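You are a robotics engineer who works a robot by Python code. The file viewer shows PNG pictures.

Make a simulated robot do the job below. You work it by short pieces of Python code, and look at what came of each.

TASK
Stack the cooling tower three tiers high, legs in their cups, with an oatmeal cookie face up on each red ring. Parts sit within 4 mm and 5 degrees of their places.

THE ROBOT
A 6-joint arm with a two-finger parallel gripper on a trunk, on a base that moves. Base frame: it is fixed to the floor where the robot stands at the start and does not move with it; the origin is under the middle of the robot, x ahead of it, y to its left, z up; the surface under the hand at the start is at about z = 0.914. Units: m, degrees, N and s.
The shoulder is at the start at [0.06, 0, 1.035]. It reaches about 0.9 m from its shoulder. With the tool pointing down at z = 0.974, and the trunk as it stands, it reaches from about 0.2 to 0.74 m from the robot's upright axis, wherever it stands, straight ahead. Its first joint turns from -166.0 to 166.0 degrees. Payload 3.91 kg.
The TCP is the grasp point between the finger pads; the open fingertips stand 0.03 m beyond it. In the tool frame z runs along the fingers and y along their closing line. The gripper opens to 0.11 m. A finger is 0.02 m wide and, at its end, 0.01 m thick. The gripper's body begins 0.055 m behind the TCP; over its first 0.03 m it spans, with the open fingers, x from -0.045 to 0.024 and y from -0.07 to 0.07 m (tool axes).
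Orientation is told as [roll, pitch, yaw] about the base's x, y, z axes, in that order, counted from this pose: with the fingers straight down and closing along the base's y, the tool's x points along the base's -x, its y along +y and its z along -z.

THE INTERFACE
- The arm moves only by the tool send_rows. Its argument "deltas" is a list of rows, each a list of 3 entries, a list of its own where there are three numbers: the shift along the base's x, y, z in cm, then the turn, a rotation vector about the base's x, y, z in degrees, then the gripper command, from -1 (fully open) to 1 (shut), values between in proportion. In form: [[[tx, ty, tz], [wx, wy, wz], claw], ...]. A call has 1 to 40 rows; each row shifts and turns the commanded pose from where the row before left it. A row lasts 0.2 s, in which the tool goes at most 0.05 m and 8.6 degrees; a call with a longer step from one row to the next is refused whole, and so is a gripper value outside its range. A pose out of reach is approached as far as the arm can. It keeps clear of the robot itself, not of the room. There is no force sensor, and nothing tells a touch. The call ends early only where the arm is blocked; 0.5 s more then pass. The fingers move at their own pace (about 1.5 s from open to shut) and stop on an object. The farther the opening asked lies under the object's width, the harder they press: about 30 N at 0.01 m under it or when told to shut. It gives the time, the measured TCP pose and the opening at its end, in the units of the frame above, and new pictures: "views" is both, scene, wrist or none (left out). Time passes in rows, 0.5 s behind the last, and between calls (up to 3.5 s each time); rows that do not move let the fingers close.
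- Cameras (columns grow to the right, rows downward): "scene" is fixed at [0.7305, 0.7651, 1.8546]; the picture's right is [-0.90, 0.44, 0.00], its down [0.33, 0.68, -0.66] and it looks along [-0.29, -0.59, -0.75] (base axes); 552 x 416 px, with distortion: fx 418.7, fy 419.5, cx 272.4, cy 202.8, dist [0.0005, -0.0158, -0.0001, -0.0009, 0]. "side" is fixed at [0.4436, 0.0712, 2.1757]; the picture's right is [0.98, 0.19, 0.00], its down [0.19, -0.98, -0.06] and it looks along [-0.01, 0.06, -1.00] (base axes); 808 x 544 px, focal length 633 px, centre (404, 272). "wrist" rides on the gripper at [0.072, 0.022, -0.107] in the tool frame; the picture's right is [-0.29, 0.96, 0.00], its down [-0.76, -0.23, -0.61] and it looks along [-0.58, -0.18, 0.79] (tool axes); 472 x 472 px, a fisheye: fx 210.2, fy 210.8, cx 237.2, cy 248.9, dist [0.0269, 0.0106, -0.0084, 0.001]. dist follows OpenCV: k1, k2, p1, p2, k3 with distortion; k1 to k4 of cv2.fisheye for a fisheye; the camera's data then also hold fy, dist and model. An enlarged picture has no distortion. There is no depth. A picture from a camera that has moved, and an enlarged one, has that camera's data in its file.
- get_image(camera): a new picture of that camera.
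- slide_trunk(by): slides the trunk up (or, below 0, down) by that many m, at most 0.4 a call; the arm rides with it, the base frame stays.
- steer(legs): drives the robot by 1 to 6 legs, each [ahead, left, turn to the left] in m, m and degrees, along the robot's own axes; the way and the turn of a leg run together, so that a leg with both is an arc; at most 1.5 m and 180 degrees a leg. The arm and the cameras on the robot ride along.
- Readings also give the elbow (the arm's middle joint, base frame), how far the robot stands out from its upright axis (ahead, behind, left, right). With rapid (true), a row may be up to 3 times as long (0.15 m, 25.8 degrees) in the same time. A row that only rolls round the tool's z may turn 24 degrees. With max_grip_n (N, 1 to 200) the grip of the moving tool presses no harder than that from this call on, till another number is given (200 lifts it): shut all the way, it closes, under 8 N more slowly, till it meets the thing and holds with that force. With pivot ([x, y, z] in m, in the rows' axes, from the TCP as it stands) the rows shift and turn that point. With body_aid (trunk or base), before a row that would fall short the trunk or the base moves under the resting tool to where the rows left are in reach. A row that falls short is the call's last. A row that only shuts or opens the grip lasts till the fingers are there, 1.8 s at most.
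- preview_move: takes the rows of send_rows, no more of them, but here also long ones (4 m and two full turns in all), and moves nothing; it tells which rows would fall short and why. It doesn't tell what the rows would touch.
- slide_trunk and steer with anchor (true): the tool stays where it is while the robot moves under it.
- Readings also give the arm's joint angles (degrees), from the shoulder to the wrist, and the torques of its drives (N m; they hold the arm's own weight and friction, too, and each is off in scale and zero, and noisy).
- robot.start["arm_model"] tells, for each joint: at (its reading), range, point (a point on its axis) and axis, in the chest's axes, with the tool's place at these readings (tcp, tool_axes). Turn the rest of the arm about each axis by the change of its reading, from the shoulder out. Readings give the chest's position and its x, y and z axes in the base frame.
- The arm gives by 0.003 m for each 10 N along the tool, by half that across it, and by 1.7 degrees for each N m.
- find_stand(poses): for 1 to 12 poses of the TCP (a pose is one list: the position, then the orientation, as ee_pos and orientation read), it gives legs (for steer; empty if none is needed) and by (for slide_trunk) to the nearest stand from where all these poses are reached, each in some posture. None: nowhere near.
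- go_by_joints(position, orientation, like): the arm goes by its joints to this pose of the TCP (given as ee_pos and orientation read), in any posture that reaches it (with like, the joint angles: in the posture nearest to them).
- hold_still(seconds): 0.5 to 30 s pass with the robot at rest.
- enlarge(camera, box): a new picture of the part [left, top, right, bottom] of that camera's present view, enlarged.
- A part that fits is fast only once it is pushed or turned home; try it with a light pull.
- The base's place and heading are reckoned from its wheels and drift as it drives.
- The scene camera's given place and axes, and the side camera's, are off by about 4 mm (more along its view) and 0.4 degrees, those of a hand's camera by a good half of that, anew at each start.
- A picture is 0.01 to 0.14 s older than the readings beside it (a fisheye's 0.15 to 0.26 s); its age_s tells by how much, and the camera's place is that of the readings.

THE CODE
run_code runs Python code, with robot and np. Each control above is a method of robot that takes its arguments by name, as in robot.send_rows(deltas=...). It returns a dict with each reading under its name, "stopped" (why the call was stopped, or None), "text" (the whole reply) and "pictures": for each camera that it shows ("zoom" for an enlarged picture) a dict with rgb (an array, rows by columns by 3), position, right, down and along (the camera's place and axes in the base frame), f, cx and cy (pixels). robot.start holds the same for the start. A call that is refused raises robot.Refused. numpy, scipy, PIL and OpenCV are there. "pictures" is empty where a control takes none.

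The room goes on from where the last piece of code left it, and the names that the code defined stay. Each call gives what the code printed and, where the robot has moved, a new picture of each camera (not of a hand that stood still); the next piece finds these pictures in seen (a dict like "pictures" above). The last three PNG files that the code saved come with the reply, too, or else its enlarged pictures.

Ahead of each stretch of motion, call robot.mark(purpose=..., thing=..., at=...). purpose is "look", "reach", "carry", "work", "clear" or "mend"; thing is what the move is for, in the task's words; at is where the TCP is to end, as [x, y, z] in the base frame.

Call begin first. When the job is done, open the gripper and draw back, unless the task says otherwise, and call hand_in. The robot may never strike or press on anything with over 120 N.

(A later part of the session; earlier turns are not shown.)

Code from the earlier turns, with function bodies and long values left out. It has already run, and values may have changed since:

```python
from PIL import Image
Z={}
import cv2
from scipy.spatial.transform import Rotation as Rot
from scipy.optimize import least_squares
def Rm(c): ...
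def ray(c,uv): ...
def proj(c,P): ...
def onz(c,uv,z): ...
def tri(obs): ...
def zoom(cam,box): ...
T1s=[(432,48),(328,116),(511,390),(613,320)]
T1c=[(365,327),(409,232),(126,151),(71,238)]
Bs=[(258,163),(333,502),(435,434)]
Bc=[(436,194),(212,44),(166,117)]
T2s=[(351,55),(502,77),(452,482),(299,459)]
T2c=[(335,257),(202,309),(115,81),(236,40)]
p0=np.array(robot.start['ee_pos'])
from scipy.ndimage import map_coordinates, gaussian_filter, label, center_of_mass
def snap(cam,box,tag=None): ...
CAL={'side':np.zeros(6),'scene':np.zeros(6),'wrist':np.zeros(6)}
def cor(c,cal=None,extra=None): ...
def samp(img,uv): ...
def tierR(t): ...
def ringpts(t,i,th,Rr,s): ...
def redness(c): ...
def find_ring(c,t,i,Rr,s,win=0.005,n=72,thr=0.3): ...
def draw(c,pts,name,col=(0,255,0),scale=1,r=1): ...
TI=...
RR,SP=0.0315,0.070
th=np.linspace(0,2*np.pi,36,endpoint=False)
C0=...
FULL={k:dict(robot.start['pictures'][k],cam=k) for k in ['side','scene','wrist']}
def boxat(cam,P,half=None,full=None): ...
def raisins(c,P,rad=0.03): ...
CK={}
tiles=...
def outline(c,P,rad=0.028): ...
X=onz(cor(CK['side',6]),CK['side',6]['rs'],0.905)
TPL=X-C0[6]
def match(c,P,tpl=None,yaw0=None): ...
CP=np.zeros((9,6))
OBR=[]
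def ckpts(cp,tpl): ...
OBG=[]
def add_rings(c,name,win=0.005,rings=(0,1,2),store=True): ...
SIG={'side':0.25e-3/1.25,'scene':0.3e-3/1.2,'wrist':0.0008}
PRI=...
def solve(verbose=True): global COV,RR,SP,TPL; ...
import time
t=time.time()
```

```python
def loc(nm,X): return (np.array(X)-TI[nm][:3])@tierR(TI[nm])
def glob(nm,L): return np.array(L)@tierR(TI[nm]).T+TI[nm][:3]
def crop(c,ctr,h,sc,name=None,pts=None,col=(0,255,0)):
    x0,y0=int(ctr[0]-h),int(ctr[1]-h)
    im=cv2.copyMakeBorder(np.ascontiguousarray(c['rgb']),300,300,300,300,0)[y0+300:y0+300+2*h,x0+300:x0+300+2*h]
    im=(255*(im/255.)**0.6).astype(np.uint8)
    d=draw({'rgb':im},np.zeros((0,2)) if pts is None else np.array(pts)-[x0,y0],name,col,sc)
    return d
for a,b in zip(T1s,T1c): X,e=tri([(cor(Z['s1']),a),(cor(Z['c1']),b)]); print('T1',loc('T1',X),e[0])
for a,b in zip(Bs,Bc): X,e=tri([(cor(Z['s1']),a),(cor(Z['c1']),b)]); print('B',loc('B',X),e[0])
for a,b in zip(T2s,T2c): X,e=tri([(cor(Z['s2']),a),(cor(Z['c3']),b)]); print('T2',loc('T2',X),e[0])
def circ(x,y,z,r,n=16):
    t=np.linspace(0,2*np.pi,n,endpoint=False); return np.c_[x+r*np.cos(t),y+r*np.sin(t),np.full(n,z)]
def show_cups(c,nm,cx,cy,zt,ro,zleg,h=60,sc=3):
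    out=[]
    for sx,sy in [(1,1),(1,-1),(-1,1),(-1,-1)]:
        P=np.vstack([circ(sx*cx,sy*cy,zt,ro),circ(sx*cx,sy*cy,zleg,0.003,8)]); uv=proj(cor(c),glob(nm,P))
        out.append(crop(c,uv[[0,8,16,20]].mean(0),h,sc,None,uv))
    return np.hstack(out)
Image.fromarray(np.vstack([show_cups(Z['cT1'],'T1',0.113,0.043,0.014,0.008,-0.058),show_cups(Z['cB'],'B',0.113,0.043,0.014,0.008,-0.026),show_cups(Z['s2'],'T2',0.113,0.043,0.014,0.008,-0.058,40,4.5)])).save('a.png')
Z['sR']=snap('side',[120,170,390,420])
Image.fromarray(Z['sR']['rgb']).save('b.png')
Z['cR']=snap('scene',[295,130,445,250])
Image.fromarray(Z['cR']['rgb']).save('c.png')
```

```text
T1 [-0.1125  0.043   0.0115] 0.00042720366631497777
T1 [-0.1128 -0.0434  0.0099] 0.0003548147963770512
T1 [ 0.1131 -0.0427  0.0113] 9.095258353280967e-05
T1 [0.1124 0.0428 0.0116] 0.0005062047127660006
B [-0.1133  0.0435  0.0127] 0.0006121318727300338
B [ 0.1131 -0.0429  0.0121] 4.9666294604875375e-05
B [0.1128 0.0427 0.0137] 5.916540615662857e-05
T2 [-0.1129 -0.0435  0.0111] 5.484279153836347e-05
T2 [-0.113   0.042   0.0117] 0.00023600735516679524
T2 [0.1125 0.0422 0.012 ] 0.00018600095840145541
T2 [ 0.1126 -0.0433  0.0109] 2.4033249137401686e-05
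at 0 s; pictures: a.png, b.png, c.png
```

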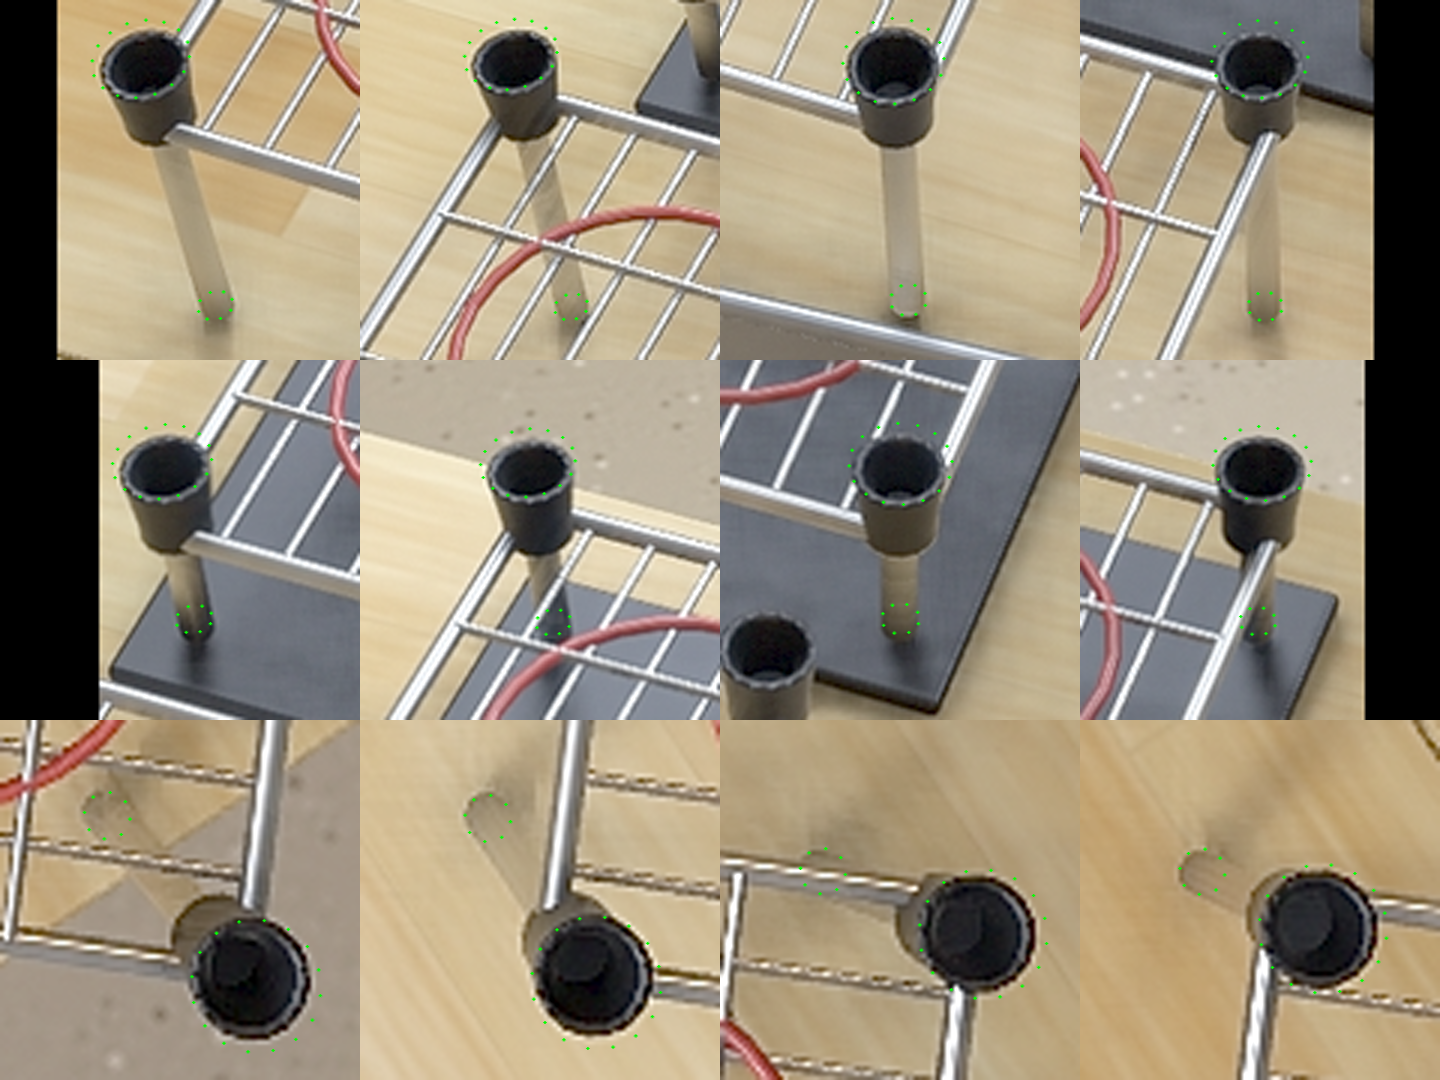

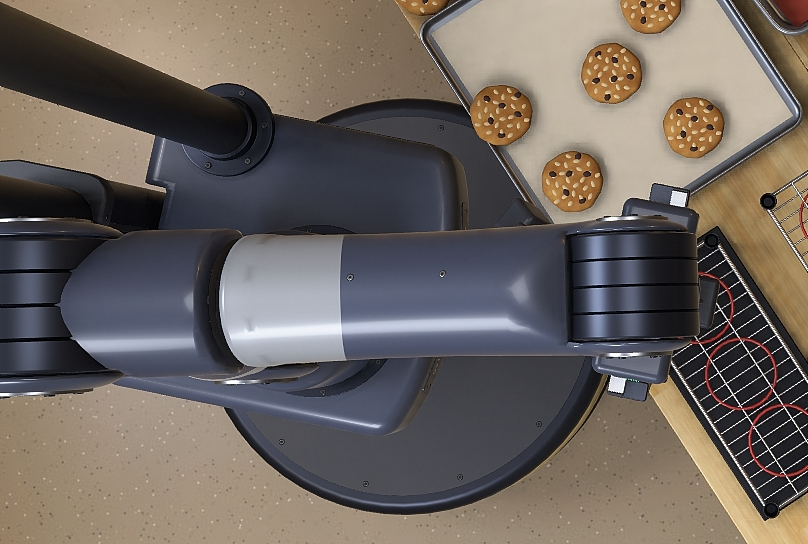

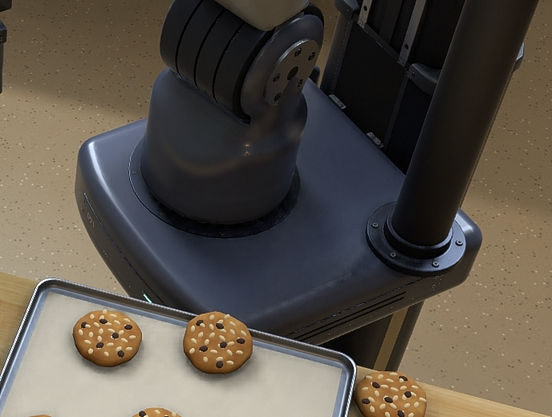

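```python
def ckR(cp): return Rot.from_rotvec([cp[4],cp[5],0]).as_matrix()@Rot.from_euler('z',cp[3]).as_matrix()
def outline(c,cp,dz=-0.003,n=72):
    cc=cor(c); a=c['rgb'].astype(float); q=gaussian_filter((a[...,0]-a[...,1])/(a[...,0]+10),0.8); out=[]
    rr=np.linspace(0.022,0.034,121)
    for t in np.linspace(0,2*np.pi,n,endpoint=False):
        L=np.c_[rr*np.cos(t),rr*np.sin(t),0*rr+dz]; v=samp(q,proj(cc,L@ckR(cp).T+cp[:3]))
        hi=np.percentile(v[:70],85); lo=np.median(v[-15:]); k=np.nonzero(v>(hi+lo)/2)[0]
        out.append(rr[k[-1]] if len(k) else np.nan)
    return np.array(out)
ang=np.linspace(0,2*np.pi,72,endpoint=False); OUT={}
for i in range(9):
    r=outline(CK['side',i],CP[i]); OUT[i]=r
    A=np.c_[np.ones(72),np.cos(ang),np.sin(ang)]; s=least_squares(lambda p:A@p-r,[0.028,0,0],loss='soft_l1',f_scale=0.0005).x
    print(i,s*1000,'width range',np.percentile(r[:36]+r[36:],[0,50,100])*1000)
print(TPL*1000)
def showck(c,cp,zs,r=0.028,h=100,sc=3):
    uv=proj(cor(c),np.vstack([circ(0,0,z,r,36) for z in zs])@ckR(cp).T+cp[:3]); return crop(c,uv.mean(0),h,sc,None,uv)
Image.fromarray(np.hstack([showck(CK['scene',i],CP[i],[-0.008],h=80) for i in (0,6,8)])).save('a.png')
def tabpts(y,x,z0,z1): return np.array([[sx*x,sy*y,z] for sx in(-1,1) for sy in (-1,1) for z in (z0,z1)])
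o=[]
for k,nm in [('cT1','T1'),('cT2','T2'),('sT1','T1'),('s2','T2')]:
    uv=proj(cor(Z[k]),glob(nm,tabpts(0.046,0.02,-0.003,0.022))); o.append(crop(Z[k],uv.mean(0),110,3,None,uv))
Image.fromarray(np.vstack([np.hstack(o[:2]),np.hstack(o[2:])])).save('b.png')
sh=np.array([-0.07,0.08,0,0,0,0])
poses=[[0.773,-0.109,1.0,0,0,-87],[0.773,-0.109,1.07,0,0,-87],[0.57,0.126,1.0,0,0,-46],[0.466,0.025,1.15,0,0,-46],[0.043,0.517,0.945,0,0,40],[0.043,0.517,1.05,0,0,40],[0.109,0.317,0.945,0,0,-46],[0.207,0.213,0.945,0,0,44],[0.282,0.166,0.945,0,0,20],[0.087,0.441,0.945,0,0,40]]
print(robot.find_stand(poses=[list(np.array(p)+sh) for p in poses])['text'])
```

```text
0 [28.3882 -1.7444  0.5187] width range [55.4 56.8 62.3]
1 [28.3115  0.3066 -1.0167] width range [55.7 56.8 57.3]
2 [28.2515 -0.9339 -0.7092] width range [55.2 56.6 61.2]
3 [28.2795  0.6284  0.9518] width range [55.8  56.35 62.8 ]
4 [28.0315 -1.067   0.2746] width range [55.5  56.15 56.7 ]
5 [28.0087 -0.254   0.9186] width range [55.3 56.1 56.5]
6 [27.9407 -0.171  -0.1739] width range [55.6 55.9 56.2]
7 [28.1094 -0.2015 -0.6551] width range [55.6  56.25 58.8 ]
8 [27.9562  0.0183 -0.1474] width range [55.6 55.9 56.1]
[[ 11.4448  20.1706  -0.8258]
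 [-15.0827  10.8346   0.0104]
 [ -0.5275   7.1263   0.534 ]
 [ 14.9309   2.1765   0.2758]
 [ -7.8392  -8.701    0.4599]
 [  4.1063 -20.0704  -0.4543]]
legs: []
by: 0.1
at 0 s; pictures: scene, wrist, side, a.png, b.png
```

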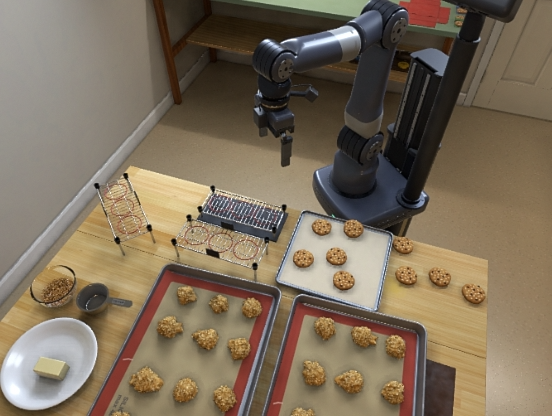

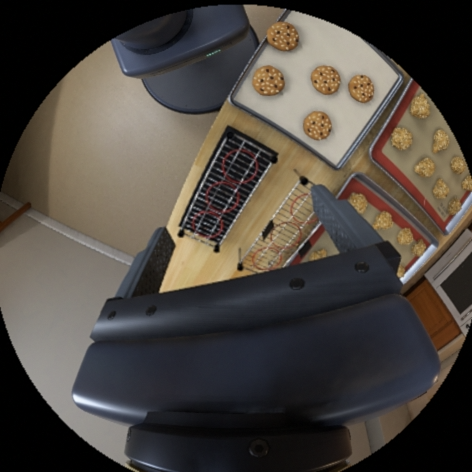

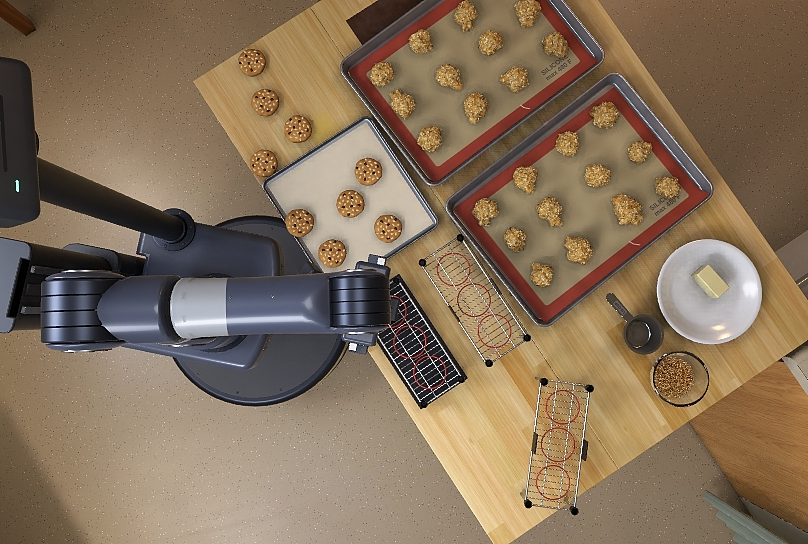

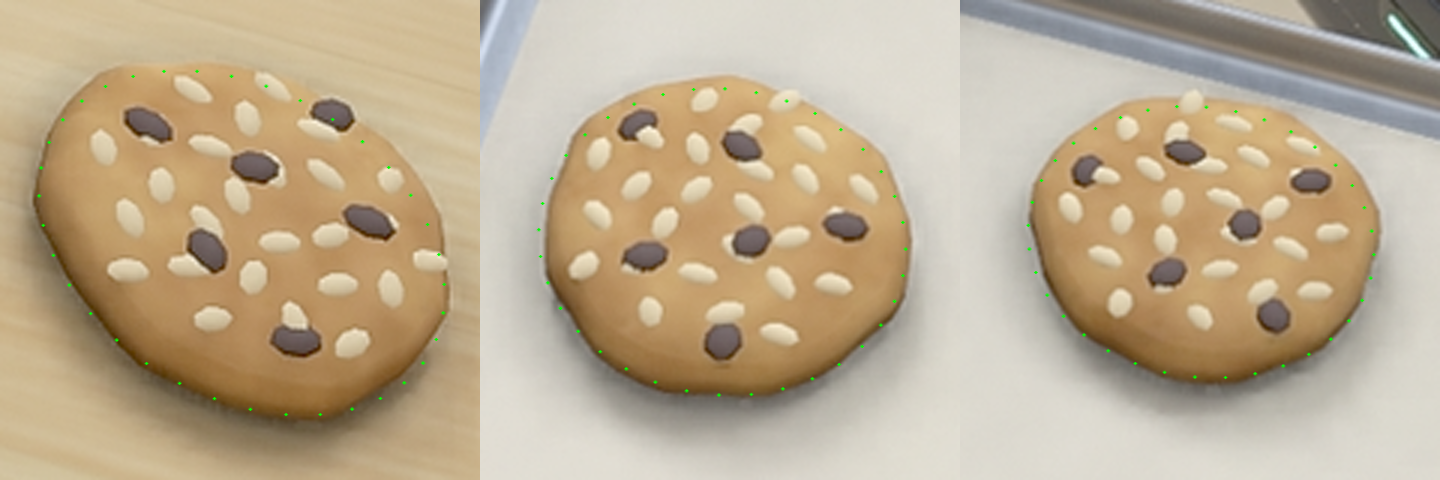

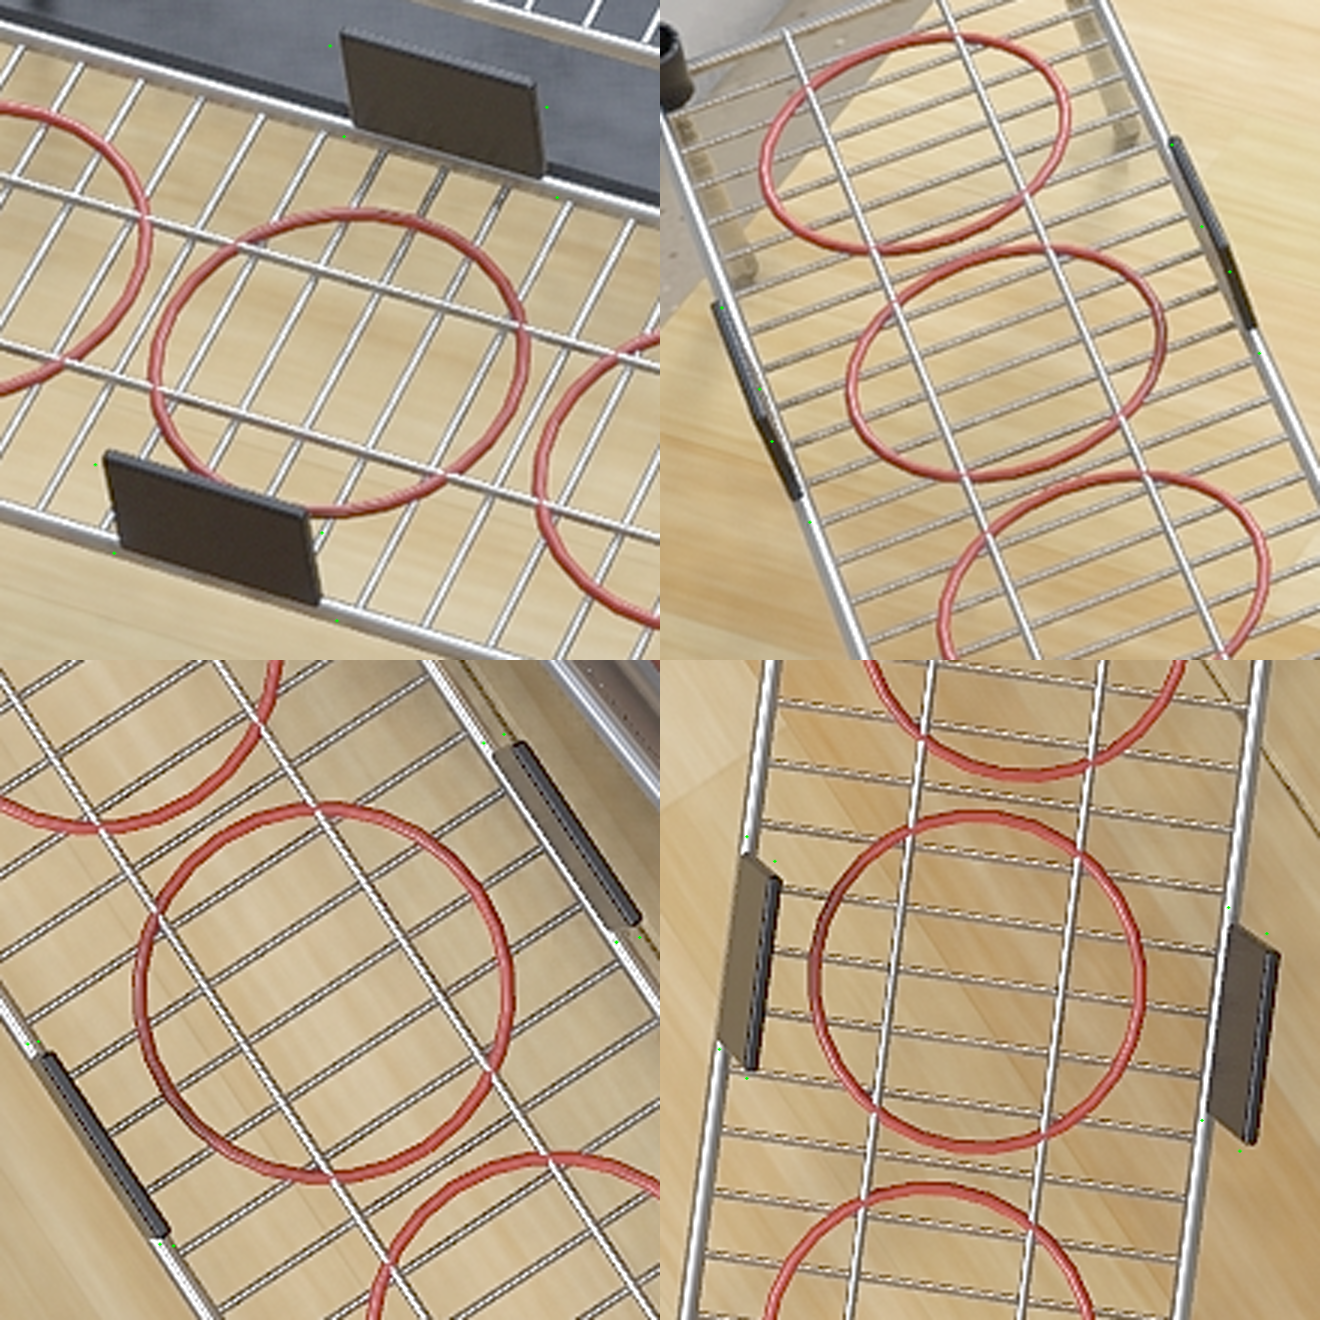

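```python
for p in poses:
    r=robot.find_stand(poses=[list(np.array(p)+sh)]); print(p,r['text'].replace('\n',' '))
def ortho(c,ctr,half,z,res=0.0005):
    g=np.arange(-half,half,res); X,Y=np.meshgrid(ctr[0]+g,ctr[1]+g[::-1]); uv=proj(cor(c),np.c_[X.ravel(),Y.ravel(),np.full(X.size,z)]).reshape(*X.shape,2)
    return np.stack([samp(c['rgb'][...,k].astype(float),uv) for k in range(3)],-1)
def sweep(c1,c2,ctr,half,zs):
    out=[]
    for z in zs:
        a,b=[ortho(c,ctr,half,z).mean(-1) for c in (c1,c2)]; m=np.isfinite(a)&np.isfinite(b)
        a,b=[np.where(m,v,np.nanmean(v)) for v in (a,b)]
        a,b=[gaussian_filter(v,1)-gaussian_filter(v,6) for v in (a,b)]; out.append(np.corrcoef(a[m],b[m])[0,1])
    out=np.array(out); return zs[out.argmax()],out.max()
for ctr in [(0.13,0.52),(0.66,-0.08),(0.22,0.45),(0.70,0.0),(0.02,0.46)]:
    P=[*ctr,0.913]; a=snap('side',boxat('side',P)); b=snap('scene',boxat('scene',P))
    print(ctr,sweep(a,b,ctr,0.028,np.arange(0.903,0.923,0.0005)))
Image.fromarray(np.zeros((8,8,3),np.uint8)).save('a.png')
```

```text
[0.773, -0.109, 1.0, 0, 0, -87] legs: [[0.15, -0.15, 0.0]] by: 0.0
[0.773, -0.109, 1.07, 0, 0, -87] legs: [[0.15, -0.15, 0.0]] by: 0.0
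[0.57, 0.126, 1.0, 0, 0, -46] legs: [] by: 0.0
[0.466, 0.025, 1.15, 0, 0, -46] legs: [] by: 0.0
[0.043, 0.517, 0.945, 0, 0, 40] legs: [[-0.075, 0.075, 0.0]] by: 0.0
[0.043, 0.517, 1.05, 0, 0, 40] legs: [[-0.075, 0.075, 0.0]] by: 0.0
[0.109, 0.317, 0.945, 0, 0, -46] legs: [] by: 0.0
[0.207, 0.213, 0.945, 0, 0, 44] legs: [] by: 0.0
[0.282, 0.166, 0.945, 0, 0, 20] legs: [] by: 0.0
[0.087, 0.441, 0.945, 0, 0, 40] legs: [] by: 0.0
(0.13, 0.52) (np.float64(0.9114999999999991), np.float64(0.9724956806558346))
(0.66, -0.08) (np.float64(0.9109999999999991), np.float64(0.9816246446161286))
(0.22, 0.45) (np.float64(0.9109999999999991), np.float64(0.9616391888617115))
(0.7, 0.0) (np.float64(0.9114999999999991), np.float64(0.47878364467836454))
(0.02, 0.46) (np.float64(0.9109999999999991), np.float64(0.9046075383237531))
at 0 s; pictures: scene, wrist, side, a.png
```

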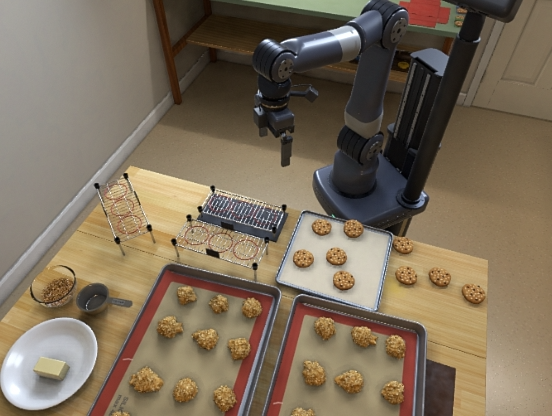

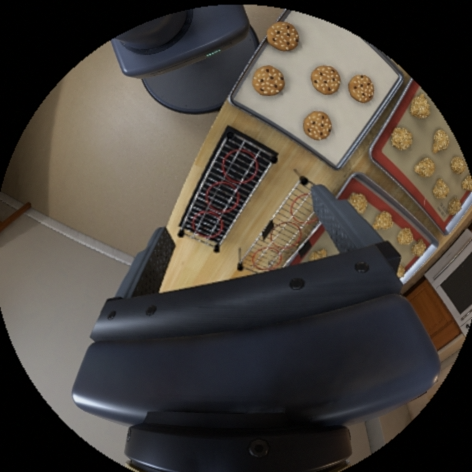

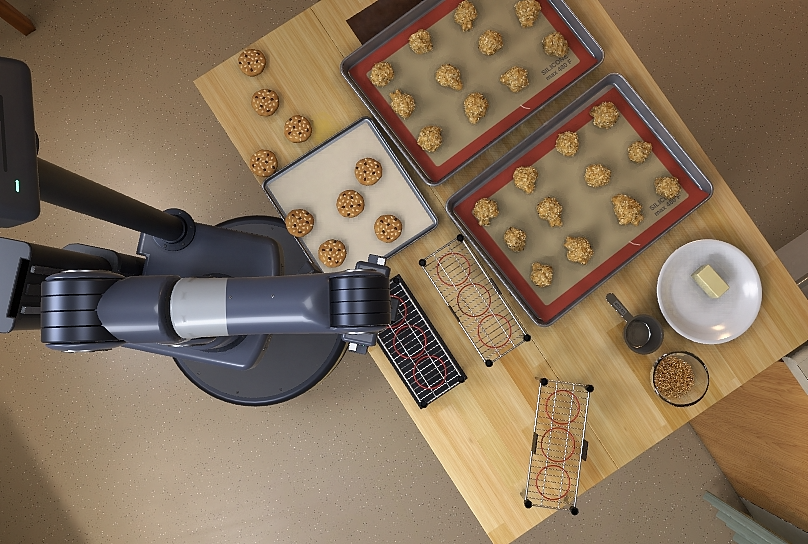

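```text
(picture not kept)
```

```python
def prev(ps,sh=np.zeros(6),start=None):
    cur=np.r_[p0,0,0,0] if start is None else np.array(start,float); rows=[]
    for p in ps:
        p=np.array(p,float)+sh
        dR=(Rot.from_euler('xyz',p[3:],degrees=True)*Rot.from_euler('xyz',cur[3:],degrees=True).inv()).as_rotvec(degrees=True)
        rows.append([list((p[:3]-cur[:3])*100),list(dR),0]); cur=p
    return robot.preview_move(deltas=rows)['text']
for s_ in [(-0.07,0.08),(-0.06,0.065)]:
    sh=np.array([*s_,0,0,0,0]); print(s_)
    print(prev([[0.6,0,1.1,0,0,-40],[0.773,-0.109,1.07,0,0,-87],[0.773,-0.109,1.0,0,0,-87],[0.773,-0.109,1.07,0,0,-87],[0.466,0.025,1.14,0,0,-46]],sh))
    print(prev([[0.466,0.025,1.1,0,0,0],[0.25,0.33,1.05,0,0,20],[0.043,0.517,1.0,0,0,40],[0.043,0.517,0.945,0,0,40],[0.043,0.517,1.02,0,0,40],[0.109,0.317,1.0,0,0,-30],[0.109,0.317,0.945,0,0,-46],[0.207,0.213,1.0,0,0,44],[0.207,0.213,0.945,0,0,44],[0.282,0.166,0.945,0,0,20]],sh))
```

```text
(-0.07, 0.08)
every row is in reach
every row is in reach
(-0.06, 0.065)
every row is in reach
every row is in reach
at 0 s; pictures: scene, wrist, side
```

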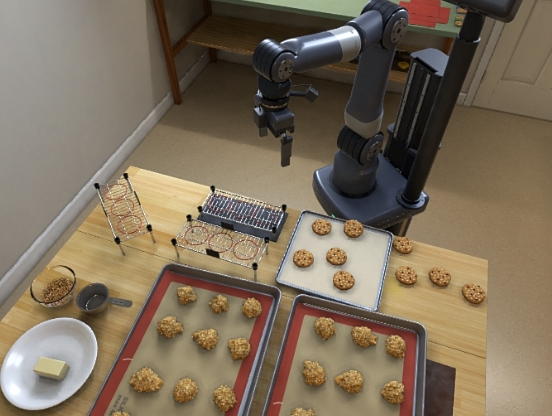

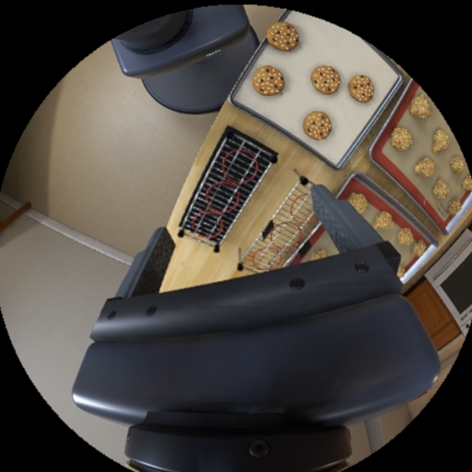

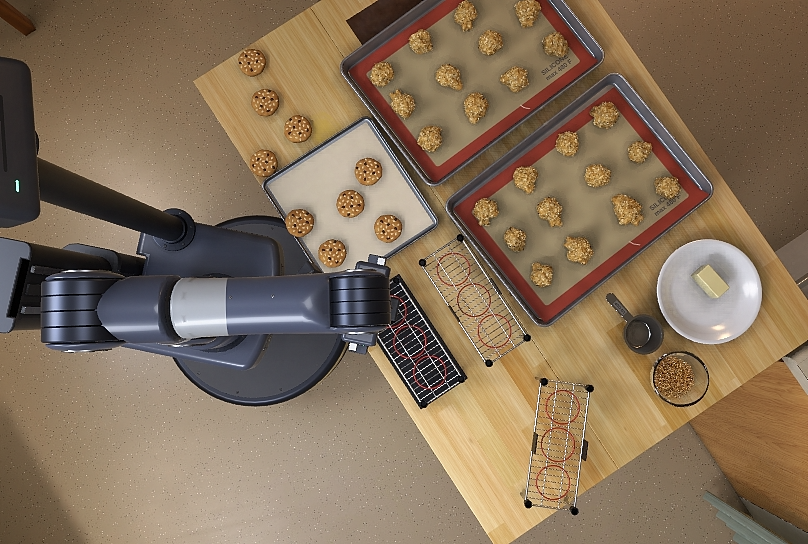

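```python
robot.mark(purpose='reach',thing='stand that reaches the cookies and both tiers',at=[0.461,-0.003,1.218])
r=robot.steer(legs=[[0.07,-0.08,0]]); print(r['text'])
```

```text
t: 1.5
ee_pos: [0.4601, -0.002, 1.2174]
orientation: [-0.2, 0.0, 0.0]
finger_gap: 0.1103
joint angles: [-13.0, 5.0, 0.0, 76.0, 0.0, 98.9, 13.0]
joint torques: [-0.08, -7.42, -0.09, -7.85, 0.0, -0.06, -0.08]
elbow: [0.1326, -0.0774, 1.4002]
trunk travel left (down, up): [-0.475, 0.115]
robot x, y, heading: [0.0699, -0.0793, -0.0]
stands out: [0.437, 0.296, 0.296, 0.296]
chest position: [0.0696, -0.0776, 1.0352]
chest axes: [[1.0, 0.0004, -0.0003], [-0.0004, 1.0, -0.0005], [0.0003, 0.0005, 1.0]]
at 1 s; pictures: scene, wrist, side
```

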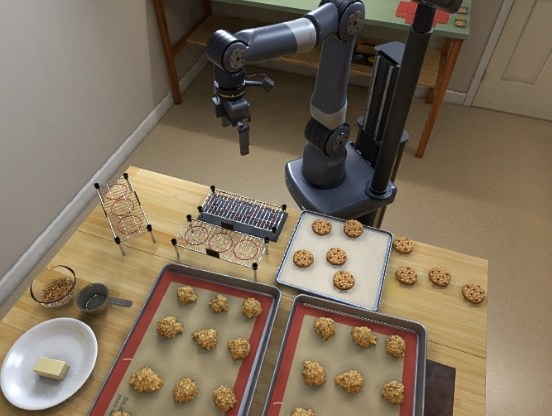

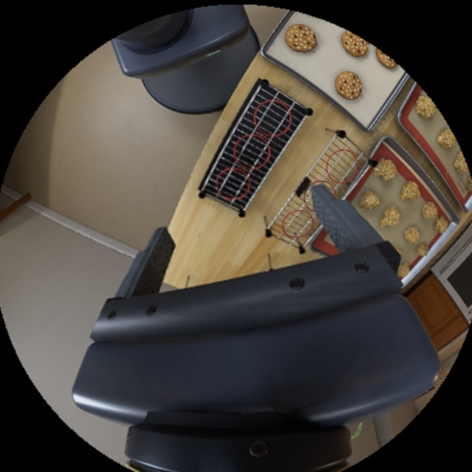

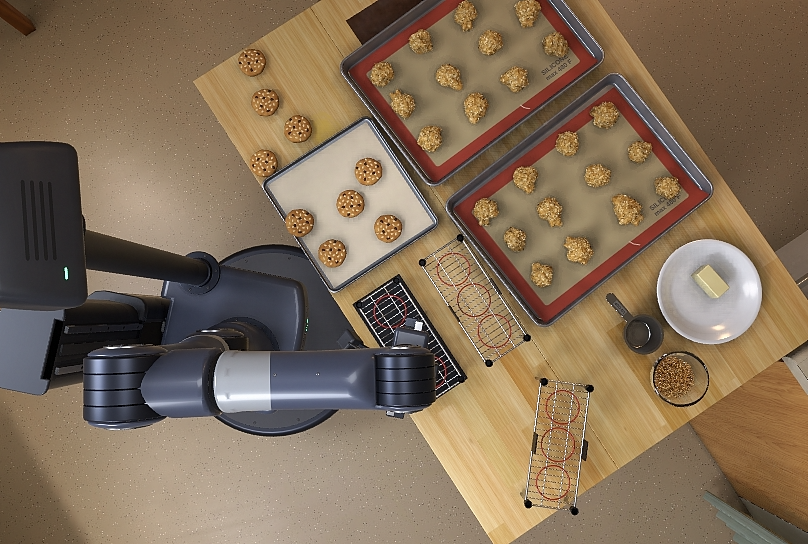

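```python
VIEWS=[]; VKEY={}; RO=[]; GO=[]
def vid(c,loose=False):
    key=(c['cam'],)+tuple(np.round(np.r_[c['position'],c['along'],c['right']],5))
    if key not in VKEY:
        u,_,vt=np.linalg.svd(Rm(c)); VKEY[key]=len(VIEWS); VIEWS.append(dict(cam=c['cam'],p=np.array(c['position']),R=u@vt,d=np.zeros(6),loose=loose))
    return VKEY[key]
def rayc(c,uv):
    d=dict(c); d['right'],d['down'],d['along']=np.eye(3); return ray(d,uv)
def add_ro(c,i,idx,uv,loose=False):
    v=vid(c,loose)
    for k,d in zip(idx,rayc(c,uv)): RO.append([v,i,k,*d])
TN=['B','T1','T2']
def add_go(c,nm,i,o,loose=False):
    v=vid(c,loose); a=rayc(c,o[:,1:3]); b=rayc(c,o[:,1:3]+np.c_[-o[:,4],o[:,3]]); n=np.cross(a,b); n/=np.linalg.norm(n,axis=1,keepdims=True)
    for t_,n_ in zip(o[:,0],n): GO.append([v,TN.index(nm),i,t_,*n_])
for c,i,idx,uv in OBR: add_ro(c,i,idx,uv,True)
for c,nm,i,o in OBG: add_go(c,nm,i,o,True)
for i in range(3): add_go(Z['wB'],'B',i,find_ring(Z['wB'],TI['B'],i,RR,SP,0.004),True)
CI={'side':0,'scene':1,'wrist':2}
def solve(verbose=True):
    global TPL,RR,SP,COV
    ro=np.array(RO); go=np.array(GO); nv=len(VIEWS)
    ci=np.array([CI[v['cam']] for v in VIEWS]); VP=np.array([v['p'] for v in VIEWS]); VR=np.array([v['R'] for v in VIEWS])
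    sg=np.array([SIG[v['cam']] for v in VIEWS])
    vs=np.array([[1e-6]*6 if v['cam']!='wrist' else ([.0015,.0015,.0005,.0012,.0012,.003] if v['loose'] else [.0005]*3+[.0012]*3) for v in VIEWS])
    x0=np.r_[CAL['side'],CAL['scene'],CAL['wrist'],CP.ravel(),TPL.ravel(),TI['B'][:4],TI['T1'][:4],TI['T2'][:4],RR,SP,np.array([v['d'] for v in VIEWS]).ravel()]
    T0=TPL.copy(); rv,rc,rk=ro[:,:3].astype(int).T; gv,gt,gi=go[:,:3].astype(int).T; pri=np.array([PRI[k] for k in CI])
    def res(x):
        cal=x[:18].reshape(3,6); cp=x[18:72].reshape(9,6); tpl=x[72:90].reshape(6,3); ti=x[90:102].reshape(3,4); rr,sp=x[102:104]; vd=x[104:].reshape(-1,6)
        P=VP+np.einsum('vi,vij->vj',cal[ci,:3],VR)+vd[:,:3]
        R=np.einsum('vji,vjk->vik',Rot.from_rotvec(cal[ci,3:]).as_matrix(),VR)@Rot.from_rotvec(vd[:,3:]).as_matrix().transpose(0,2,1)
        Rc=Rot.from_rotvec(np.c_[cp[:,4:],np.zeros(9)]).as_matrix()@Rot.from_rotvec(np.c_[np.zeros((9,2)),cp[:,3]]).as_matrix()
        X=np.einsum('nij,nj->ni',Rc[rc],tpl[rk])+cp[rc,:3]; q=np.einsum('nij,nj->ni',R[rv],X-P[rv]); dist=np.linalg.norm(q,axis=1)
        r=[((q/dist[:,None]-ro[:,3:])/np.hypot(sg[rv],0.00025/dist)[:,None]).ravel()]
        lx=(gi-1)*sp+rr*np.cos(go[:,3]); ly=rr*np.sin(go[:,3]); c_,s_=np.cos(ti[gt,3]),np.sin(ti[gt,3])
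        X=ti[gt,:3]+np.c_[lx*c_-ly*s_,lx*s_+ly*c_,0*lx]; q=np.einsum('nij,nj->ni',R[gv],X-P[gv]); dist=np.linalg.norm(q,axis=1)
        r.append((q*go[:,4:]).sum(1)/dist/np.hypot(sg[gv],0.0002/dist)*0.5)
        r.append((cal/pri).ravel()); r.append((vd/vs).ravel())
        fl=[0,1,2,3,4,5,6,8]
        r.append(cp[fl,4:].ravel()/0.003); r.append((cp[[1,2,3],2]-cp[0,2])/0.0002); r.append((cp[[5,6,8],2]-cp[4,2])/0.0002)
        r.append([(ti[1,2]-ti[2,2])/0.0002,(ti[1,2]-cp[0,2]-0.05)/0.0006])
        r.append((tpl-T0).mean(0)/1e-5); r.append([(np.cross(T0,tpl)[:,2].sum())/1e-6]); r.append((tpl-T0).ravel()/0.003)
        return np.concatenate(r)
    nobs=len(ro)*3+len(go)
    def loss(z):
        o=np.array([z,np.ones_like(z),np.zeros_like(z)]); t=1+z[:nobs]; o[0,:nobs]=2*(t**.5-1); o[1,:nobs]=t**-.5; o[2,:nobs]=-.5*t**-1.5; return o
    s=least_squares(res,x0,loss=loss,x_scale=0.001,max_nfev=30); x=s.x
    for k in CI: CAL[k]=x[6*CI[k]:6*CI[k]+6].copy()
    CP[:]=x[18:72].reshape(9,6); TPL=x[72:90].reshape(6,3).copy(); RR,SP=x[102:104]
    for j,k in enumerate(TN): TI[k]=x[90+4*j:94+4*j].copy()
    for v,d in zip(VIEWS,x[104:].reshape(-1,6)): v['d']=d.copy()
    COV=np.linalg.pinv(s.jac.T@s.jac); sd=np.sqrt(np.diag(COV))
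    if verbose:
        print('cost',round(s.cost,1),len(s.fun))
        for k in CAL: print(k,CAL[k][:3]*1000,np.degrees(CAL[k][3:]))
        print(np.c_[CP[:,:3],np.degrees(CP[:,3:])]); print('sd cookie6',sd[54:57]*1000,'B',sd[90:93]*1000,np.degrees(sd[93]))
        for k in TI: print(k,TI[k][:3],np.degrees(TI[k][3]))
        print('RR,SP',RR,SP)
        for v in VIEWS:
            if v['cam']=='wrist': print(' view',v['p'],np.round(v['d'][:3]*1000,2),np.round(np.degrees(v['d'][3:]),2))
def wbox(full,P,pad=6):
    uv=proj(cor(full),P); lo=uv.min(0)-pad; hi=uv.max(0)+pad; c=(lo+hi)/2; h=max((hi-lo).max()/2,40)
    return [int(np.clip(v,0,472)) for v in (c[0]-h,c[1]-h,c[0]+h,c[1]+h)]
def wfull():
    c=robot.get_image(camera='wrist')['pictures']['wrist']; c['cam']='wrist'; return c
def obs_cookie(c,i,tol=0.0025):
    c=dict(c); c['rs']=raisins(c,CP[i,:3],0.033)
    if len(c['rs'])<3: return 0
    e,yaw,o,idx,d=match(c,CP[i,:3],yaw0=CP[i,3]); ok=d<tol
    if ok.sum()<3 or np.linalg.norm(o-CP[i,:2])>0.01: return 0
    add_ro(c,i,idx[ok],c['rs'][ok]); return int(ok.sum()),np.round((o-CP[i,:2])*1000,1)
def obs_tier(c,nm,rings=(0,1,2),win=0.005):
    n=[]
    for i in rings:
        o=find_ring(c,TI[nm],i,RR,SP,win); n.append(len(o))
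        if len(o)>20: add_go(c,nm,i,o)
    return n
W=wfull(); print(W['position'],W['age_s'])
c1=snap('wrist',wbox(W,glob('B',tabpts(0.04,0.11,0,0)))); print(obs_tier(c1,'B'))
c2=snap('wrist',wbox(W,glob('T1',tabpts(0.04,0.11,0,0)))); print(obs_tier(c2,'T1'))
for i in (6,8,5):
    print(i,obs_cookie(W,i))
t=time.time(); solve(); print(time.time()-t)
ims=[draw(c,np.vstack([proj(cor(c),ringpts(TI[t],i,th,RR,SP)) for t in TI for i in range(3)]+[proj(cor(c),ckpts(CP[i],TPL)) for i in range(9)]),None) for c in (c1,c2,W)]
Image.fromarray(np.hstack(ims)).save('a.png')
```

```text
[0.388  0.0208 1.3244] 0.202
[72, 72, 72]
[72, 46, 72]
6 0
8 0
5 0
cost 64.7 2279
side [-0.1306 -0.227   2.9805] [ 0.1768  0.1126 -0.1693]
scene [ 0.5547 -2.7355 -8.0994] [ 0.4241 -0.0375  0.251 ]
wrist [ 0.1826 -0.3345  2.5942] [ 0.2077 -0.0713  0.0169]
[[  0.0451   0.5152   0.9252 138.9364  -0.0009  -0.0022]
 [  0.0889   0.4388   0.9252  19.6199  -0.       0.0013]
 [  0.1645   0.3975   0.9252  79.1818  -0.0018  -0.0075]
 [  0.1112   0.3156   0.9252 286.8934   0.0024   0.003 ]
 [  0.3212   0.3397   0.9292 116.3193   0.0001  -0.009 ]
 [  0.2982   0.2687   0.9292 214.0301  -0.0018  -0.0037]
 [  0.3822   0.2342   0.9292   0.1068   0.0096  -0.0088]
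 [  0.209    0.212    0.9336   1.1997  -6.4265   6.8481]
 [  0.2837   0.1643   0.9293  27.5743   0.0071  -0.0013]]
sd cookie6 [2.3367 2.253  3.8756] B [2.3922 2.2639 3.8235] 0.16463774357120575
B [0.4671 0.0237 0.947 ] -45.61157415188972
T1 [0.5704 0.1248 0.975 ] -45.601352271446615
T2 [ 0.7737 -0.1097  0.9751] -87.1902260668491
RR,SP 0.03067427351311533 0.0697152481817311
 view [0.3193 0.0995 1.3242] [ 0.22 -1.31  0.15] [-0.01  0.    0.01]
 view [0.388  0.0208 1.3244] [-0.01  0.15 -0.19] [ 0.01  0.02 -0.01]
2.187305212020874
at 1 s; pictures: a.png
```

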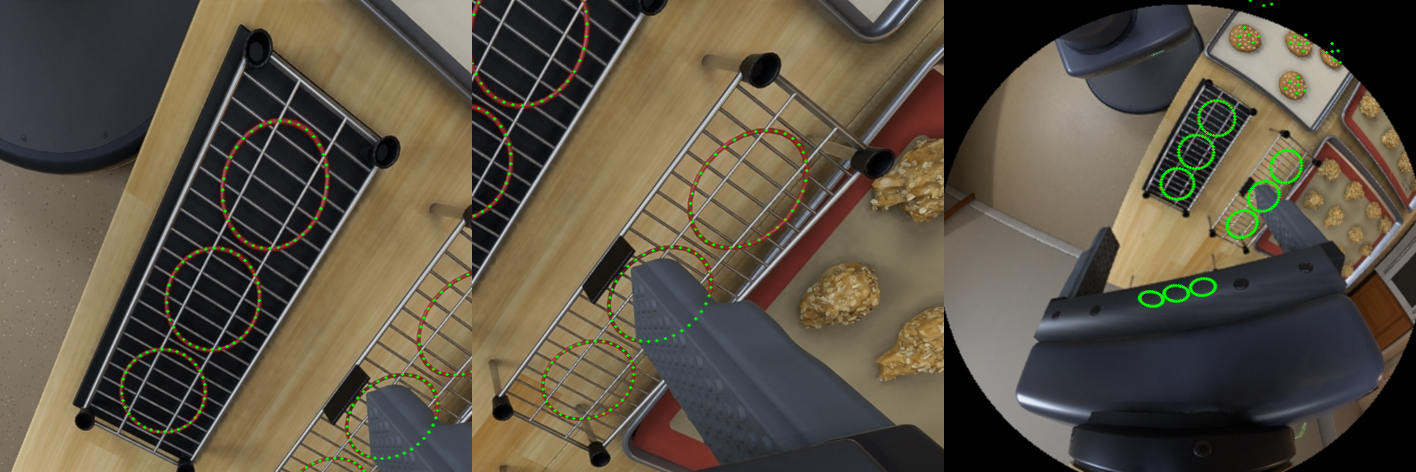

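```python
from scipy.spatial.transform import Slerp
def claw(gap): return float(np.clip(1-2*gap/0.11,-1,1))
def E(o): return Rot.from_euler('xyz',o,degrees=True)
CMD={'p':np.array([0.4598,-0.0020,1.2182]),'R':E([0,0,0]),'g':-1.0}
LAST=r
def blend(pts,rad):
    pts=[np.array(p,float) for p in pts]; out=[pts[0]]
    for a,b,c in zip(pts,pts[1:],pts[2:]):
        l1,l2=np.linalg.norm(b-a),np.linalg.norm(c-b)
        r1=min(rad,l1*(0.8 if a is pts[0] else 0.5)); r2=min(rad,l2*(0.8 if c is pts[-1] else 0.5))
        s,e=b+(a-b)/l1*r1,b+(c-b)/l2*r2
        for t in np.linspace(0,1,15): out.append((1-t)**2*s+2*t*(1-t)*b+t*t*e)
    out.append(pts[-1]); return np.array(out)
def plan(way,ori=None,g=None,vmax=0.045,v0=0.012,v1=0.006,acc=0.014,rad=0.06,turn=(0.1,0.9),gspan=(0.15,0.7),wmax=8.0,cmd=None):
    cmd=cmd or CMD
    P=blend([cmd['p']]+list(way),rad); S=np.r_[0,np.cumsum(np.linalg.norm(np.diff(P,axis=0),axis=1))]; L=S[-1]
    R1=cmd['R'] if ori is None else (ori if isinstance(ori,Rot) else E(ori)); rv=(R1*cmd['R'].inv()).as_rotvec(degrees=True); A=np.linalg.norm(rv)
    s=np.linspace(0,L,400); u=np.clip((s/L-turn[0])/(turn[1]-turn[0]),0,1); fr=0.5*u+0.5*(3*u*u-2*u**3)
    v=np.minimum(np.minimum(np.sqrt(v0**2+2*acc*s),np.sqrt(v1**2+2*acc*0.7*(L-s))),vmax)
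    v=np.minimum(v,wmax/np.maximum(np.gradient(fr,s)*A,1e-6))
    T=np.r_[0,np.cumsum(np.diff(s)/((v[1:]+v[:-1])/2))]; n=max(1,int(np.ceil(T[-1])))
    sk=np.interp(np.linspace(0,T[-1],n+1),T,s); Pk=np.c_[[np.interp(sk,S,P[:,j]) for j in range(3)]].T; fk=np.interp(sk,s,fr)
    g1=cmd['g'] if g is None else g
    gk=cmd['g']+(g1-cmd['g'])*np.clip((sk/L-gspan[0])/(gspan[1]-gspan[0]),0,1)
    rows=[[[float(x) for x in (Pk[k+1]-Pk[k])*100],[float(x) for x in rv*(fk[k+1]-fk[k])],float(gk[k+1])] for k in range(n)]
    return rows,{'p':Pk[-1].copy(),'R':R1,'g':g1}
def grip_rows(g,n=1): return [[[0,0,0],[0,0,0],float(g)] for _ in range(n)]
def send(rows,end,**kw):
    global LAST
    r=robot.send_rows(deltas=rows,**kw); LAST=r; CMD.update(end)
    e=(np.array(r['ee_pos'])-CMD['p'])*1000
    print('rows',len(rows),'t',r['t'],'pos',r['ee_pos'],'ori',r['orientation'],'gap',r['finger_gap'],'err mm',np.round(e,1),'stopped',r['stopped'],'chest z',r['chest position'][2])
    if r['stopped'] or np.abs(e).max()>4: print(r['text']); raise RuntimeError('short or off')
    return r
def move(way,ori=None,g=None,kw={},**k):
    rows,end=plan(way,ori,g,**k); return send(rows,end,**kw)
tgt=np.r_[CP[6,:2],0.99]
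rows,end=plan([tgt+[0,0,0.06],tgt],[0,0,25],claw(0.074))
print(len(rows),robot.preview_move(deltas=rows)['text'])
robot.mark(purpose='reach',thing='oatmeal cookie 1',at=list(map(float,tgt)))
r=send(rows,end); print(r['text'])
```

```text
11 every row is in reach
rows 11 t 4.8 pos [0.3799, 0.233, 0.9895] ori [-0.1, 0.0, 24.9] gap 0.0735 err mm [-2.3 -1.2 -0.5] stopped None chest z 1.0352
t: 4.8
ee_pos: [0.3799, 0.233, 0.9895]
orientation: [-0.1, 0.0, 24.9]
finger_gap: 0.0735
joint angles: [-51.0, 23.3, 0.0, 95.1, 0.0, 61.6, 26.1]
joint torques: [-0.27, -12.15, -0.34, -6.24, -0.02, 0.02, -0.07]
elbow: [0.2056, 0.0118, 1.3813]
joints allow a turn about the tool's z of: [140.0, -190.0]
trunk travel left (down, up): [-0.475, 0.115]
robot x, y, heading: [0.07, -0.0793, -0.0]
stands out: [0.366, 0.296, 0.371, 0.296]
chest position: [0.0696, -0.0771, 1.0352]
chest axes: [[1.0, 0.0005, -0.0002], [-0.0005, 1.0, -0.0011], [0.0002, 0.0011, 1.0]]
at 5 s; pictures: scene, wrist, side
```

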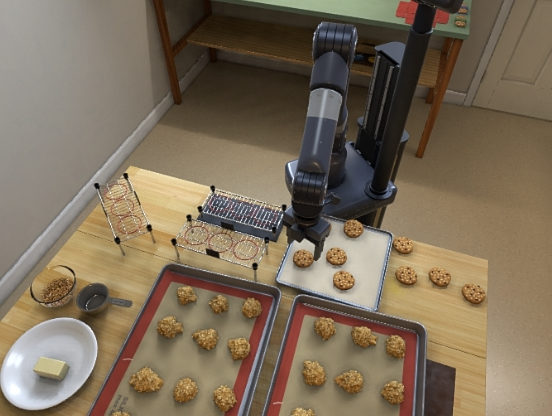

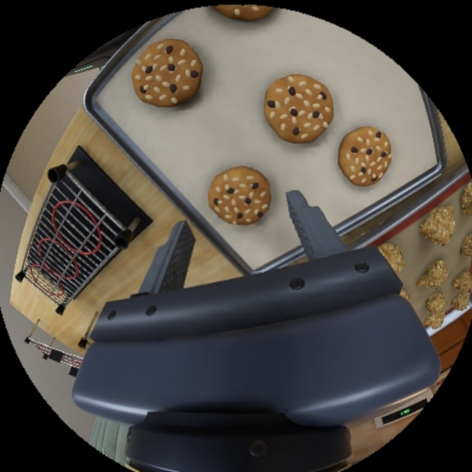

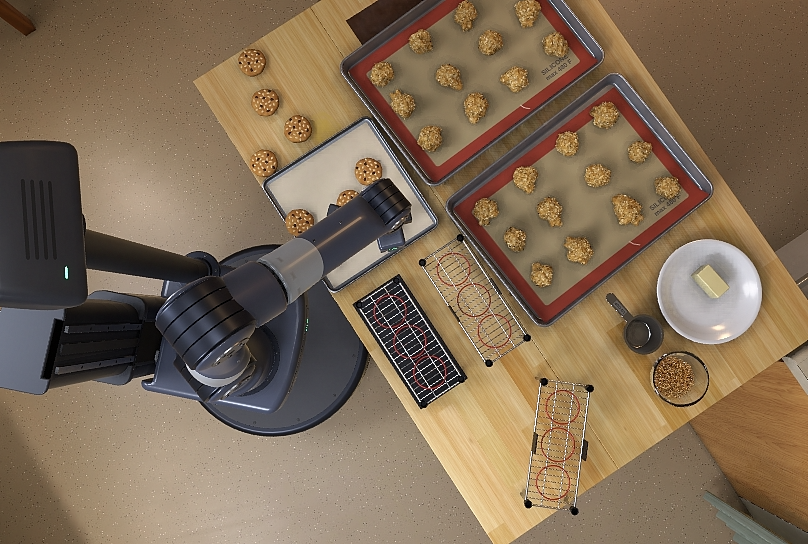

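```python
rr_=robot.get_image(camera='wrist'); print({k:v for k,v in rr_.items() if k not in('pictures',)})
W=wfull(); print(W['position'],W['age_s'])
ims=[]
for i in (6,8,5,4):
    print(i,'raw',obs_cookie(W,i))
for i in (6,5,4):
    c=snap('wrist',wbox(W,circ(*CP[i,:3],0.03))); print(i,obs_cookie(c,i)); ims.append(c)
print(obs_tier(W,'B',(0,)))
solve()
def toolpose(c):
    # tool pose from a wrist picture's nominal camera data
    return None
Image.fromarray(np.hstack([draw(c,np.vstack([proj(cor(c),ringpts(TI[t],i,th,RR,SP)) for t in ['B'] for i in range(3)]+[proj(cor(c),ckpts(CP[i],TPL)) for i in range(9)]),None) for c in ims[:2]+[W]])).save('a.png')
```

```text
{'stopped': None, 'text': 'taken', 'taken': ''}
[0.3062 0.223  1.0956] 0.205
6 raw (4, array([-2.,  1.]))
8 raw (5, array([-1.3,  1.9]))
5 raw (5, array([-1.4,  0.8]))
4 raw (3, array([-1.5,  0.1]))
6 (5, array([-2.2,  1.1]))
5 (6, array([-1.5,  0.9]))
4 (6, array([-1.5,  0.3]))
[28]
cost 92.7 2415
side [ 0.2264 -0.1165 -0.6766] [ 0.1605  0.0387 -0.1831]
scene [  1.0662  -2.0767 -11.4799] [ 0.426  -0.0237  0.2374]
wrist [-1.2221 -0.9408  2.8052] [ 0.2862 -0.063  -0.0041]
[[  0.0417   0.5165   0.9223 138.9338  -0.0013  -0.0057]
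 [  0.0858   0.4397   0.9223  19.603   -0.0023   0.0049]
 [  0.1618   0.3983   0.9223  79.1669  -0.0049  -0.0082]
 [  0.1082   0.3159   0.9224 286.9213   0.0044   0.0056]
 [  0.3194   0.3401   0.9263 116.3392  -0.0034  -0.027 ]
 [  0.2962   0.2687   0.9263 214.0101   0.0009   0.0029]
 [  0.3807   0.2341   0.9262   0.0978   0.0361  -0.0236]
 [  0.2066   0.2117   0.9307   1.2178  -6.471    7.0691]
 [  0.2817   0.1638   0.9263  27.5163   0.0086  -0.0058]]
sd cookie6 [1.7265 1.5889 2.9018] B [1.8321 1.6178 2.9108] 0.14303195278648592
B [0.4662 0.0225 0.9443] -45.5944536243971
T1 [0.57   0.1242 0.9725] -45.59090305323411
T2 [ 0.7743 -0.1114  0.9726] -87.18030353601443
RR,SP 0.03081856804937779 0.0700532960648691
 view [0.3193 0.0995 1.3242] [-0.21 -0.87  0.04] [-0.04  0.    0.03]
 view [0.388  0.0208 1.3244] [-0.05  0.13 -0.26] [ 0.    0.02 -0.  ]
 view [0.3062 0.223  1.0956] [ 0.09 -0.04  0.16] [ 0.03  0.02 -0.01]
at 5 s; pictures: a.png
```

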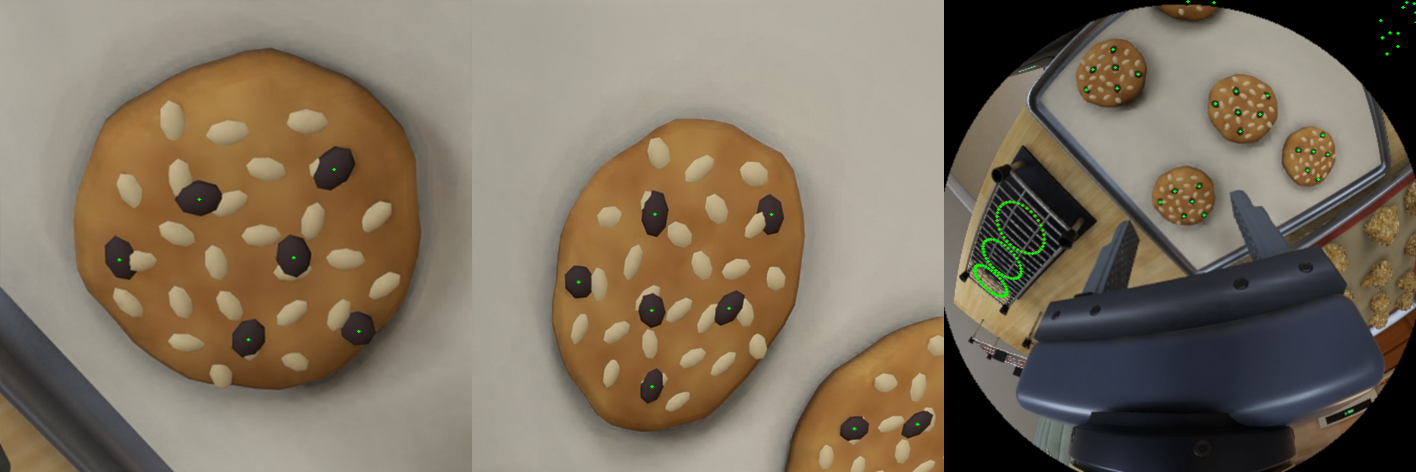

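```python
R0=np.diag([-1.,1,-1])
W0=robot.start['pictures']['wrist']
CAMT=np.array([0.072,0.022,-0.107])
def toolR(o): return E(o).as_matrix()@R0
# nominal mount from many views
def tool2w(L,r=None):
    r=r or LAST; return np.array(L)@toolR(r['orientation']).T+np.array(r['ee_pos'])
print('mount',(W0['position']-np.array(robot.start['ee_pos']))@toolR(robot.start['orientation']),(W['position']-np.array(LAST['ee_pos']))@toolR(LAST['orientation']))
print(Rm(W0)@toolR(robot.start['orientation']),Rm(W)@toolR(LAST['orientation']))
def tips(gap): return np.array([[sx*0.01,sy*(gap/2+t),z] for sy in(-1,1) for sx in(-1,1) for t,z in [(0,0.03),(0.01,0.03),(0,0.02),(0,0.0)]])
P=tool2w(tips(LAST['finger_gap']))
F1=snap('wrist',[140,200,230,290]);F2=snap('wrist',[265,175,355,265]);F3=snap('scene',boxat('scene',P)); F4=snap('side',boxat('side',P))
g=lambda c:dict(c,rgb=(255*(c['rgb']/255.)**0.6).astype(np.uint8))
Image.fromarray(np.hstack([draw(g(c),proj(cor(c),P),None,scale=1.5,r=2) for c in (F1,F2)])).save('a.png')
draw(g(F3),proj(cor(F3),P),'b.png',scale=2,r=2)
P_=tool2w(tips(0.1103),robot.start)
crop(Z['c5'],proj(cor(Z['c5']),P_).mean(0),110,4,'c.png',proj(cor(Z['c5']),P_));
```

```text
mount [ 0.0714  0.0224 -0.1058] [ 0.0711  0.0218 -0.1061]
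[[-0.2895  0.9571 -0.0014]
 [-0.7603 -0.2308 -0.6073]
 [-0.5816 -0.1747  0.7945]] [[-0.2908  0.9568 -0.0004]
 [-0.7604 -0.2313 -0.6068]
 [-0.5807 -0.1762  0.7948]]
at 5 s; pictures: a.png, b.png, c.png
```

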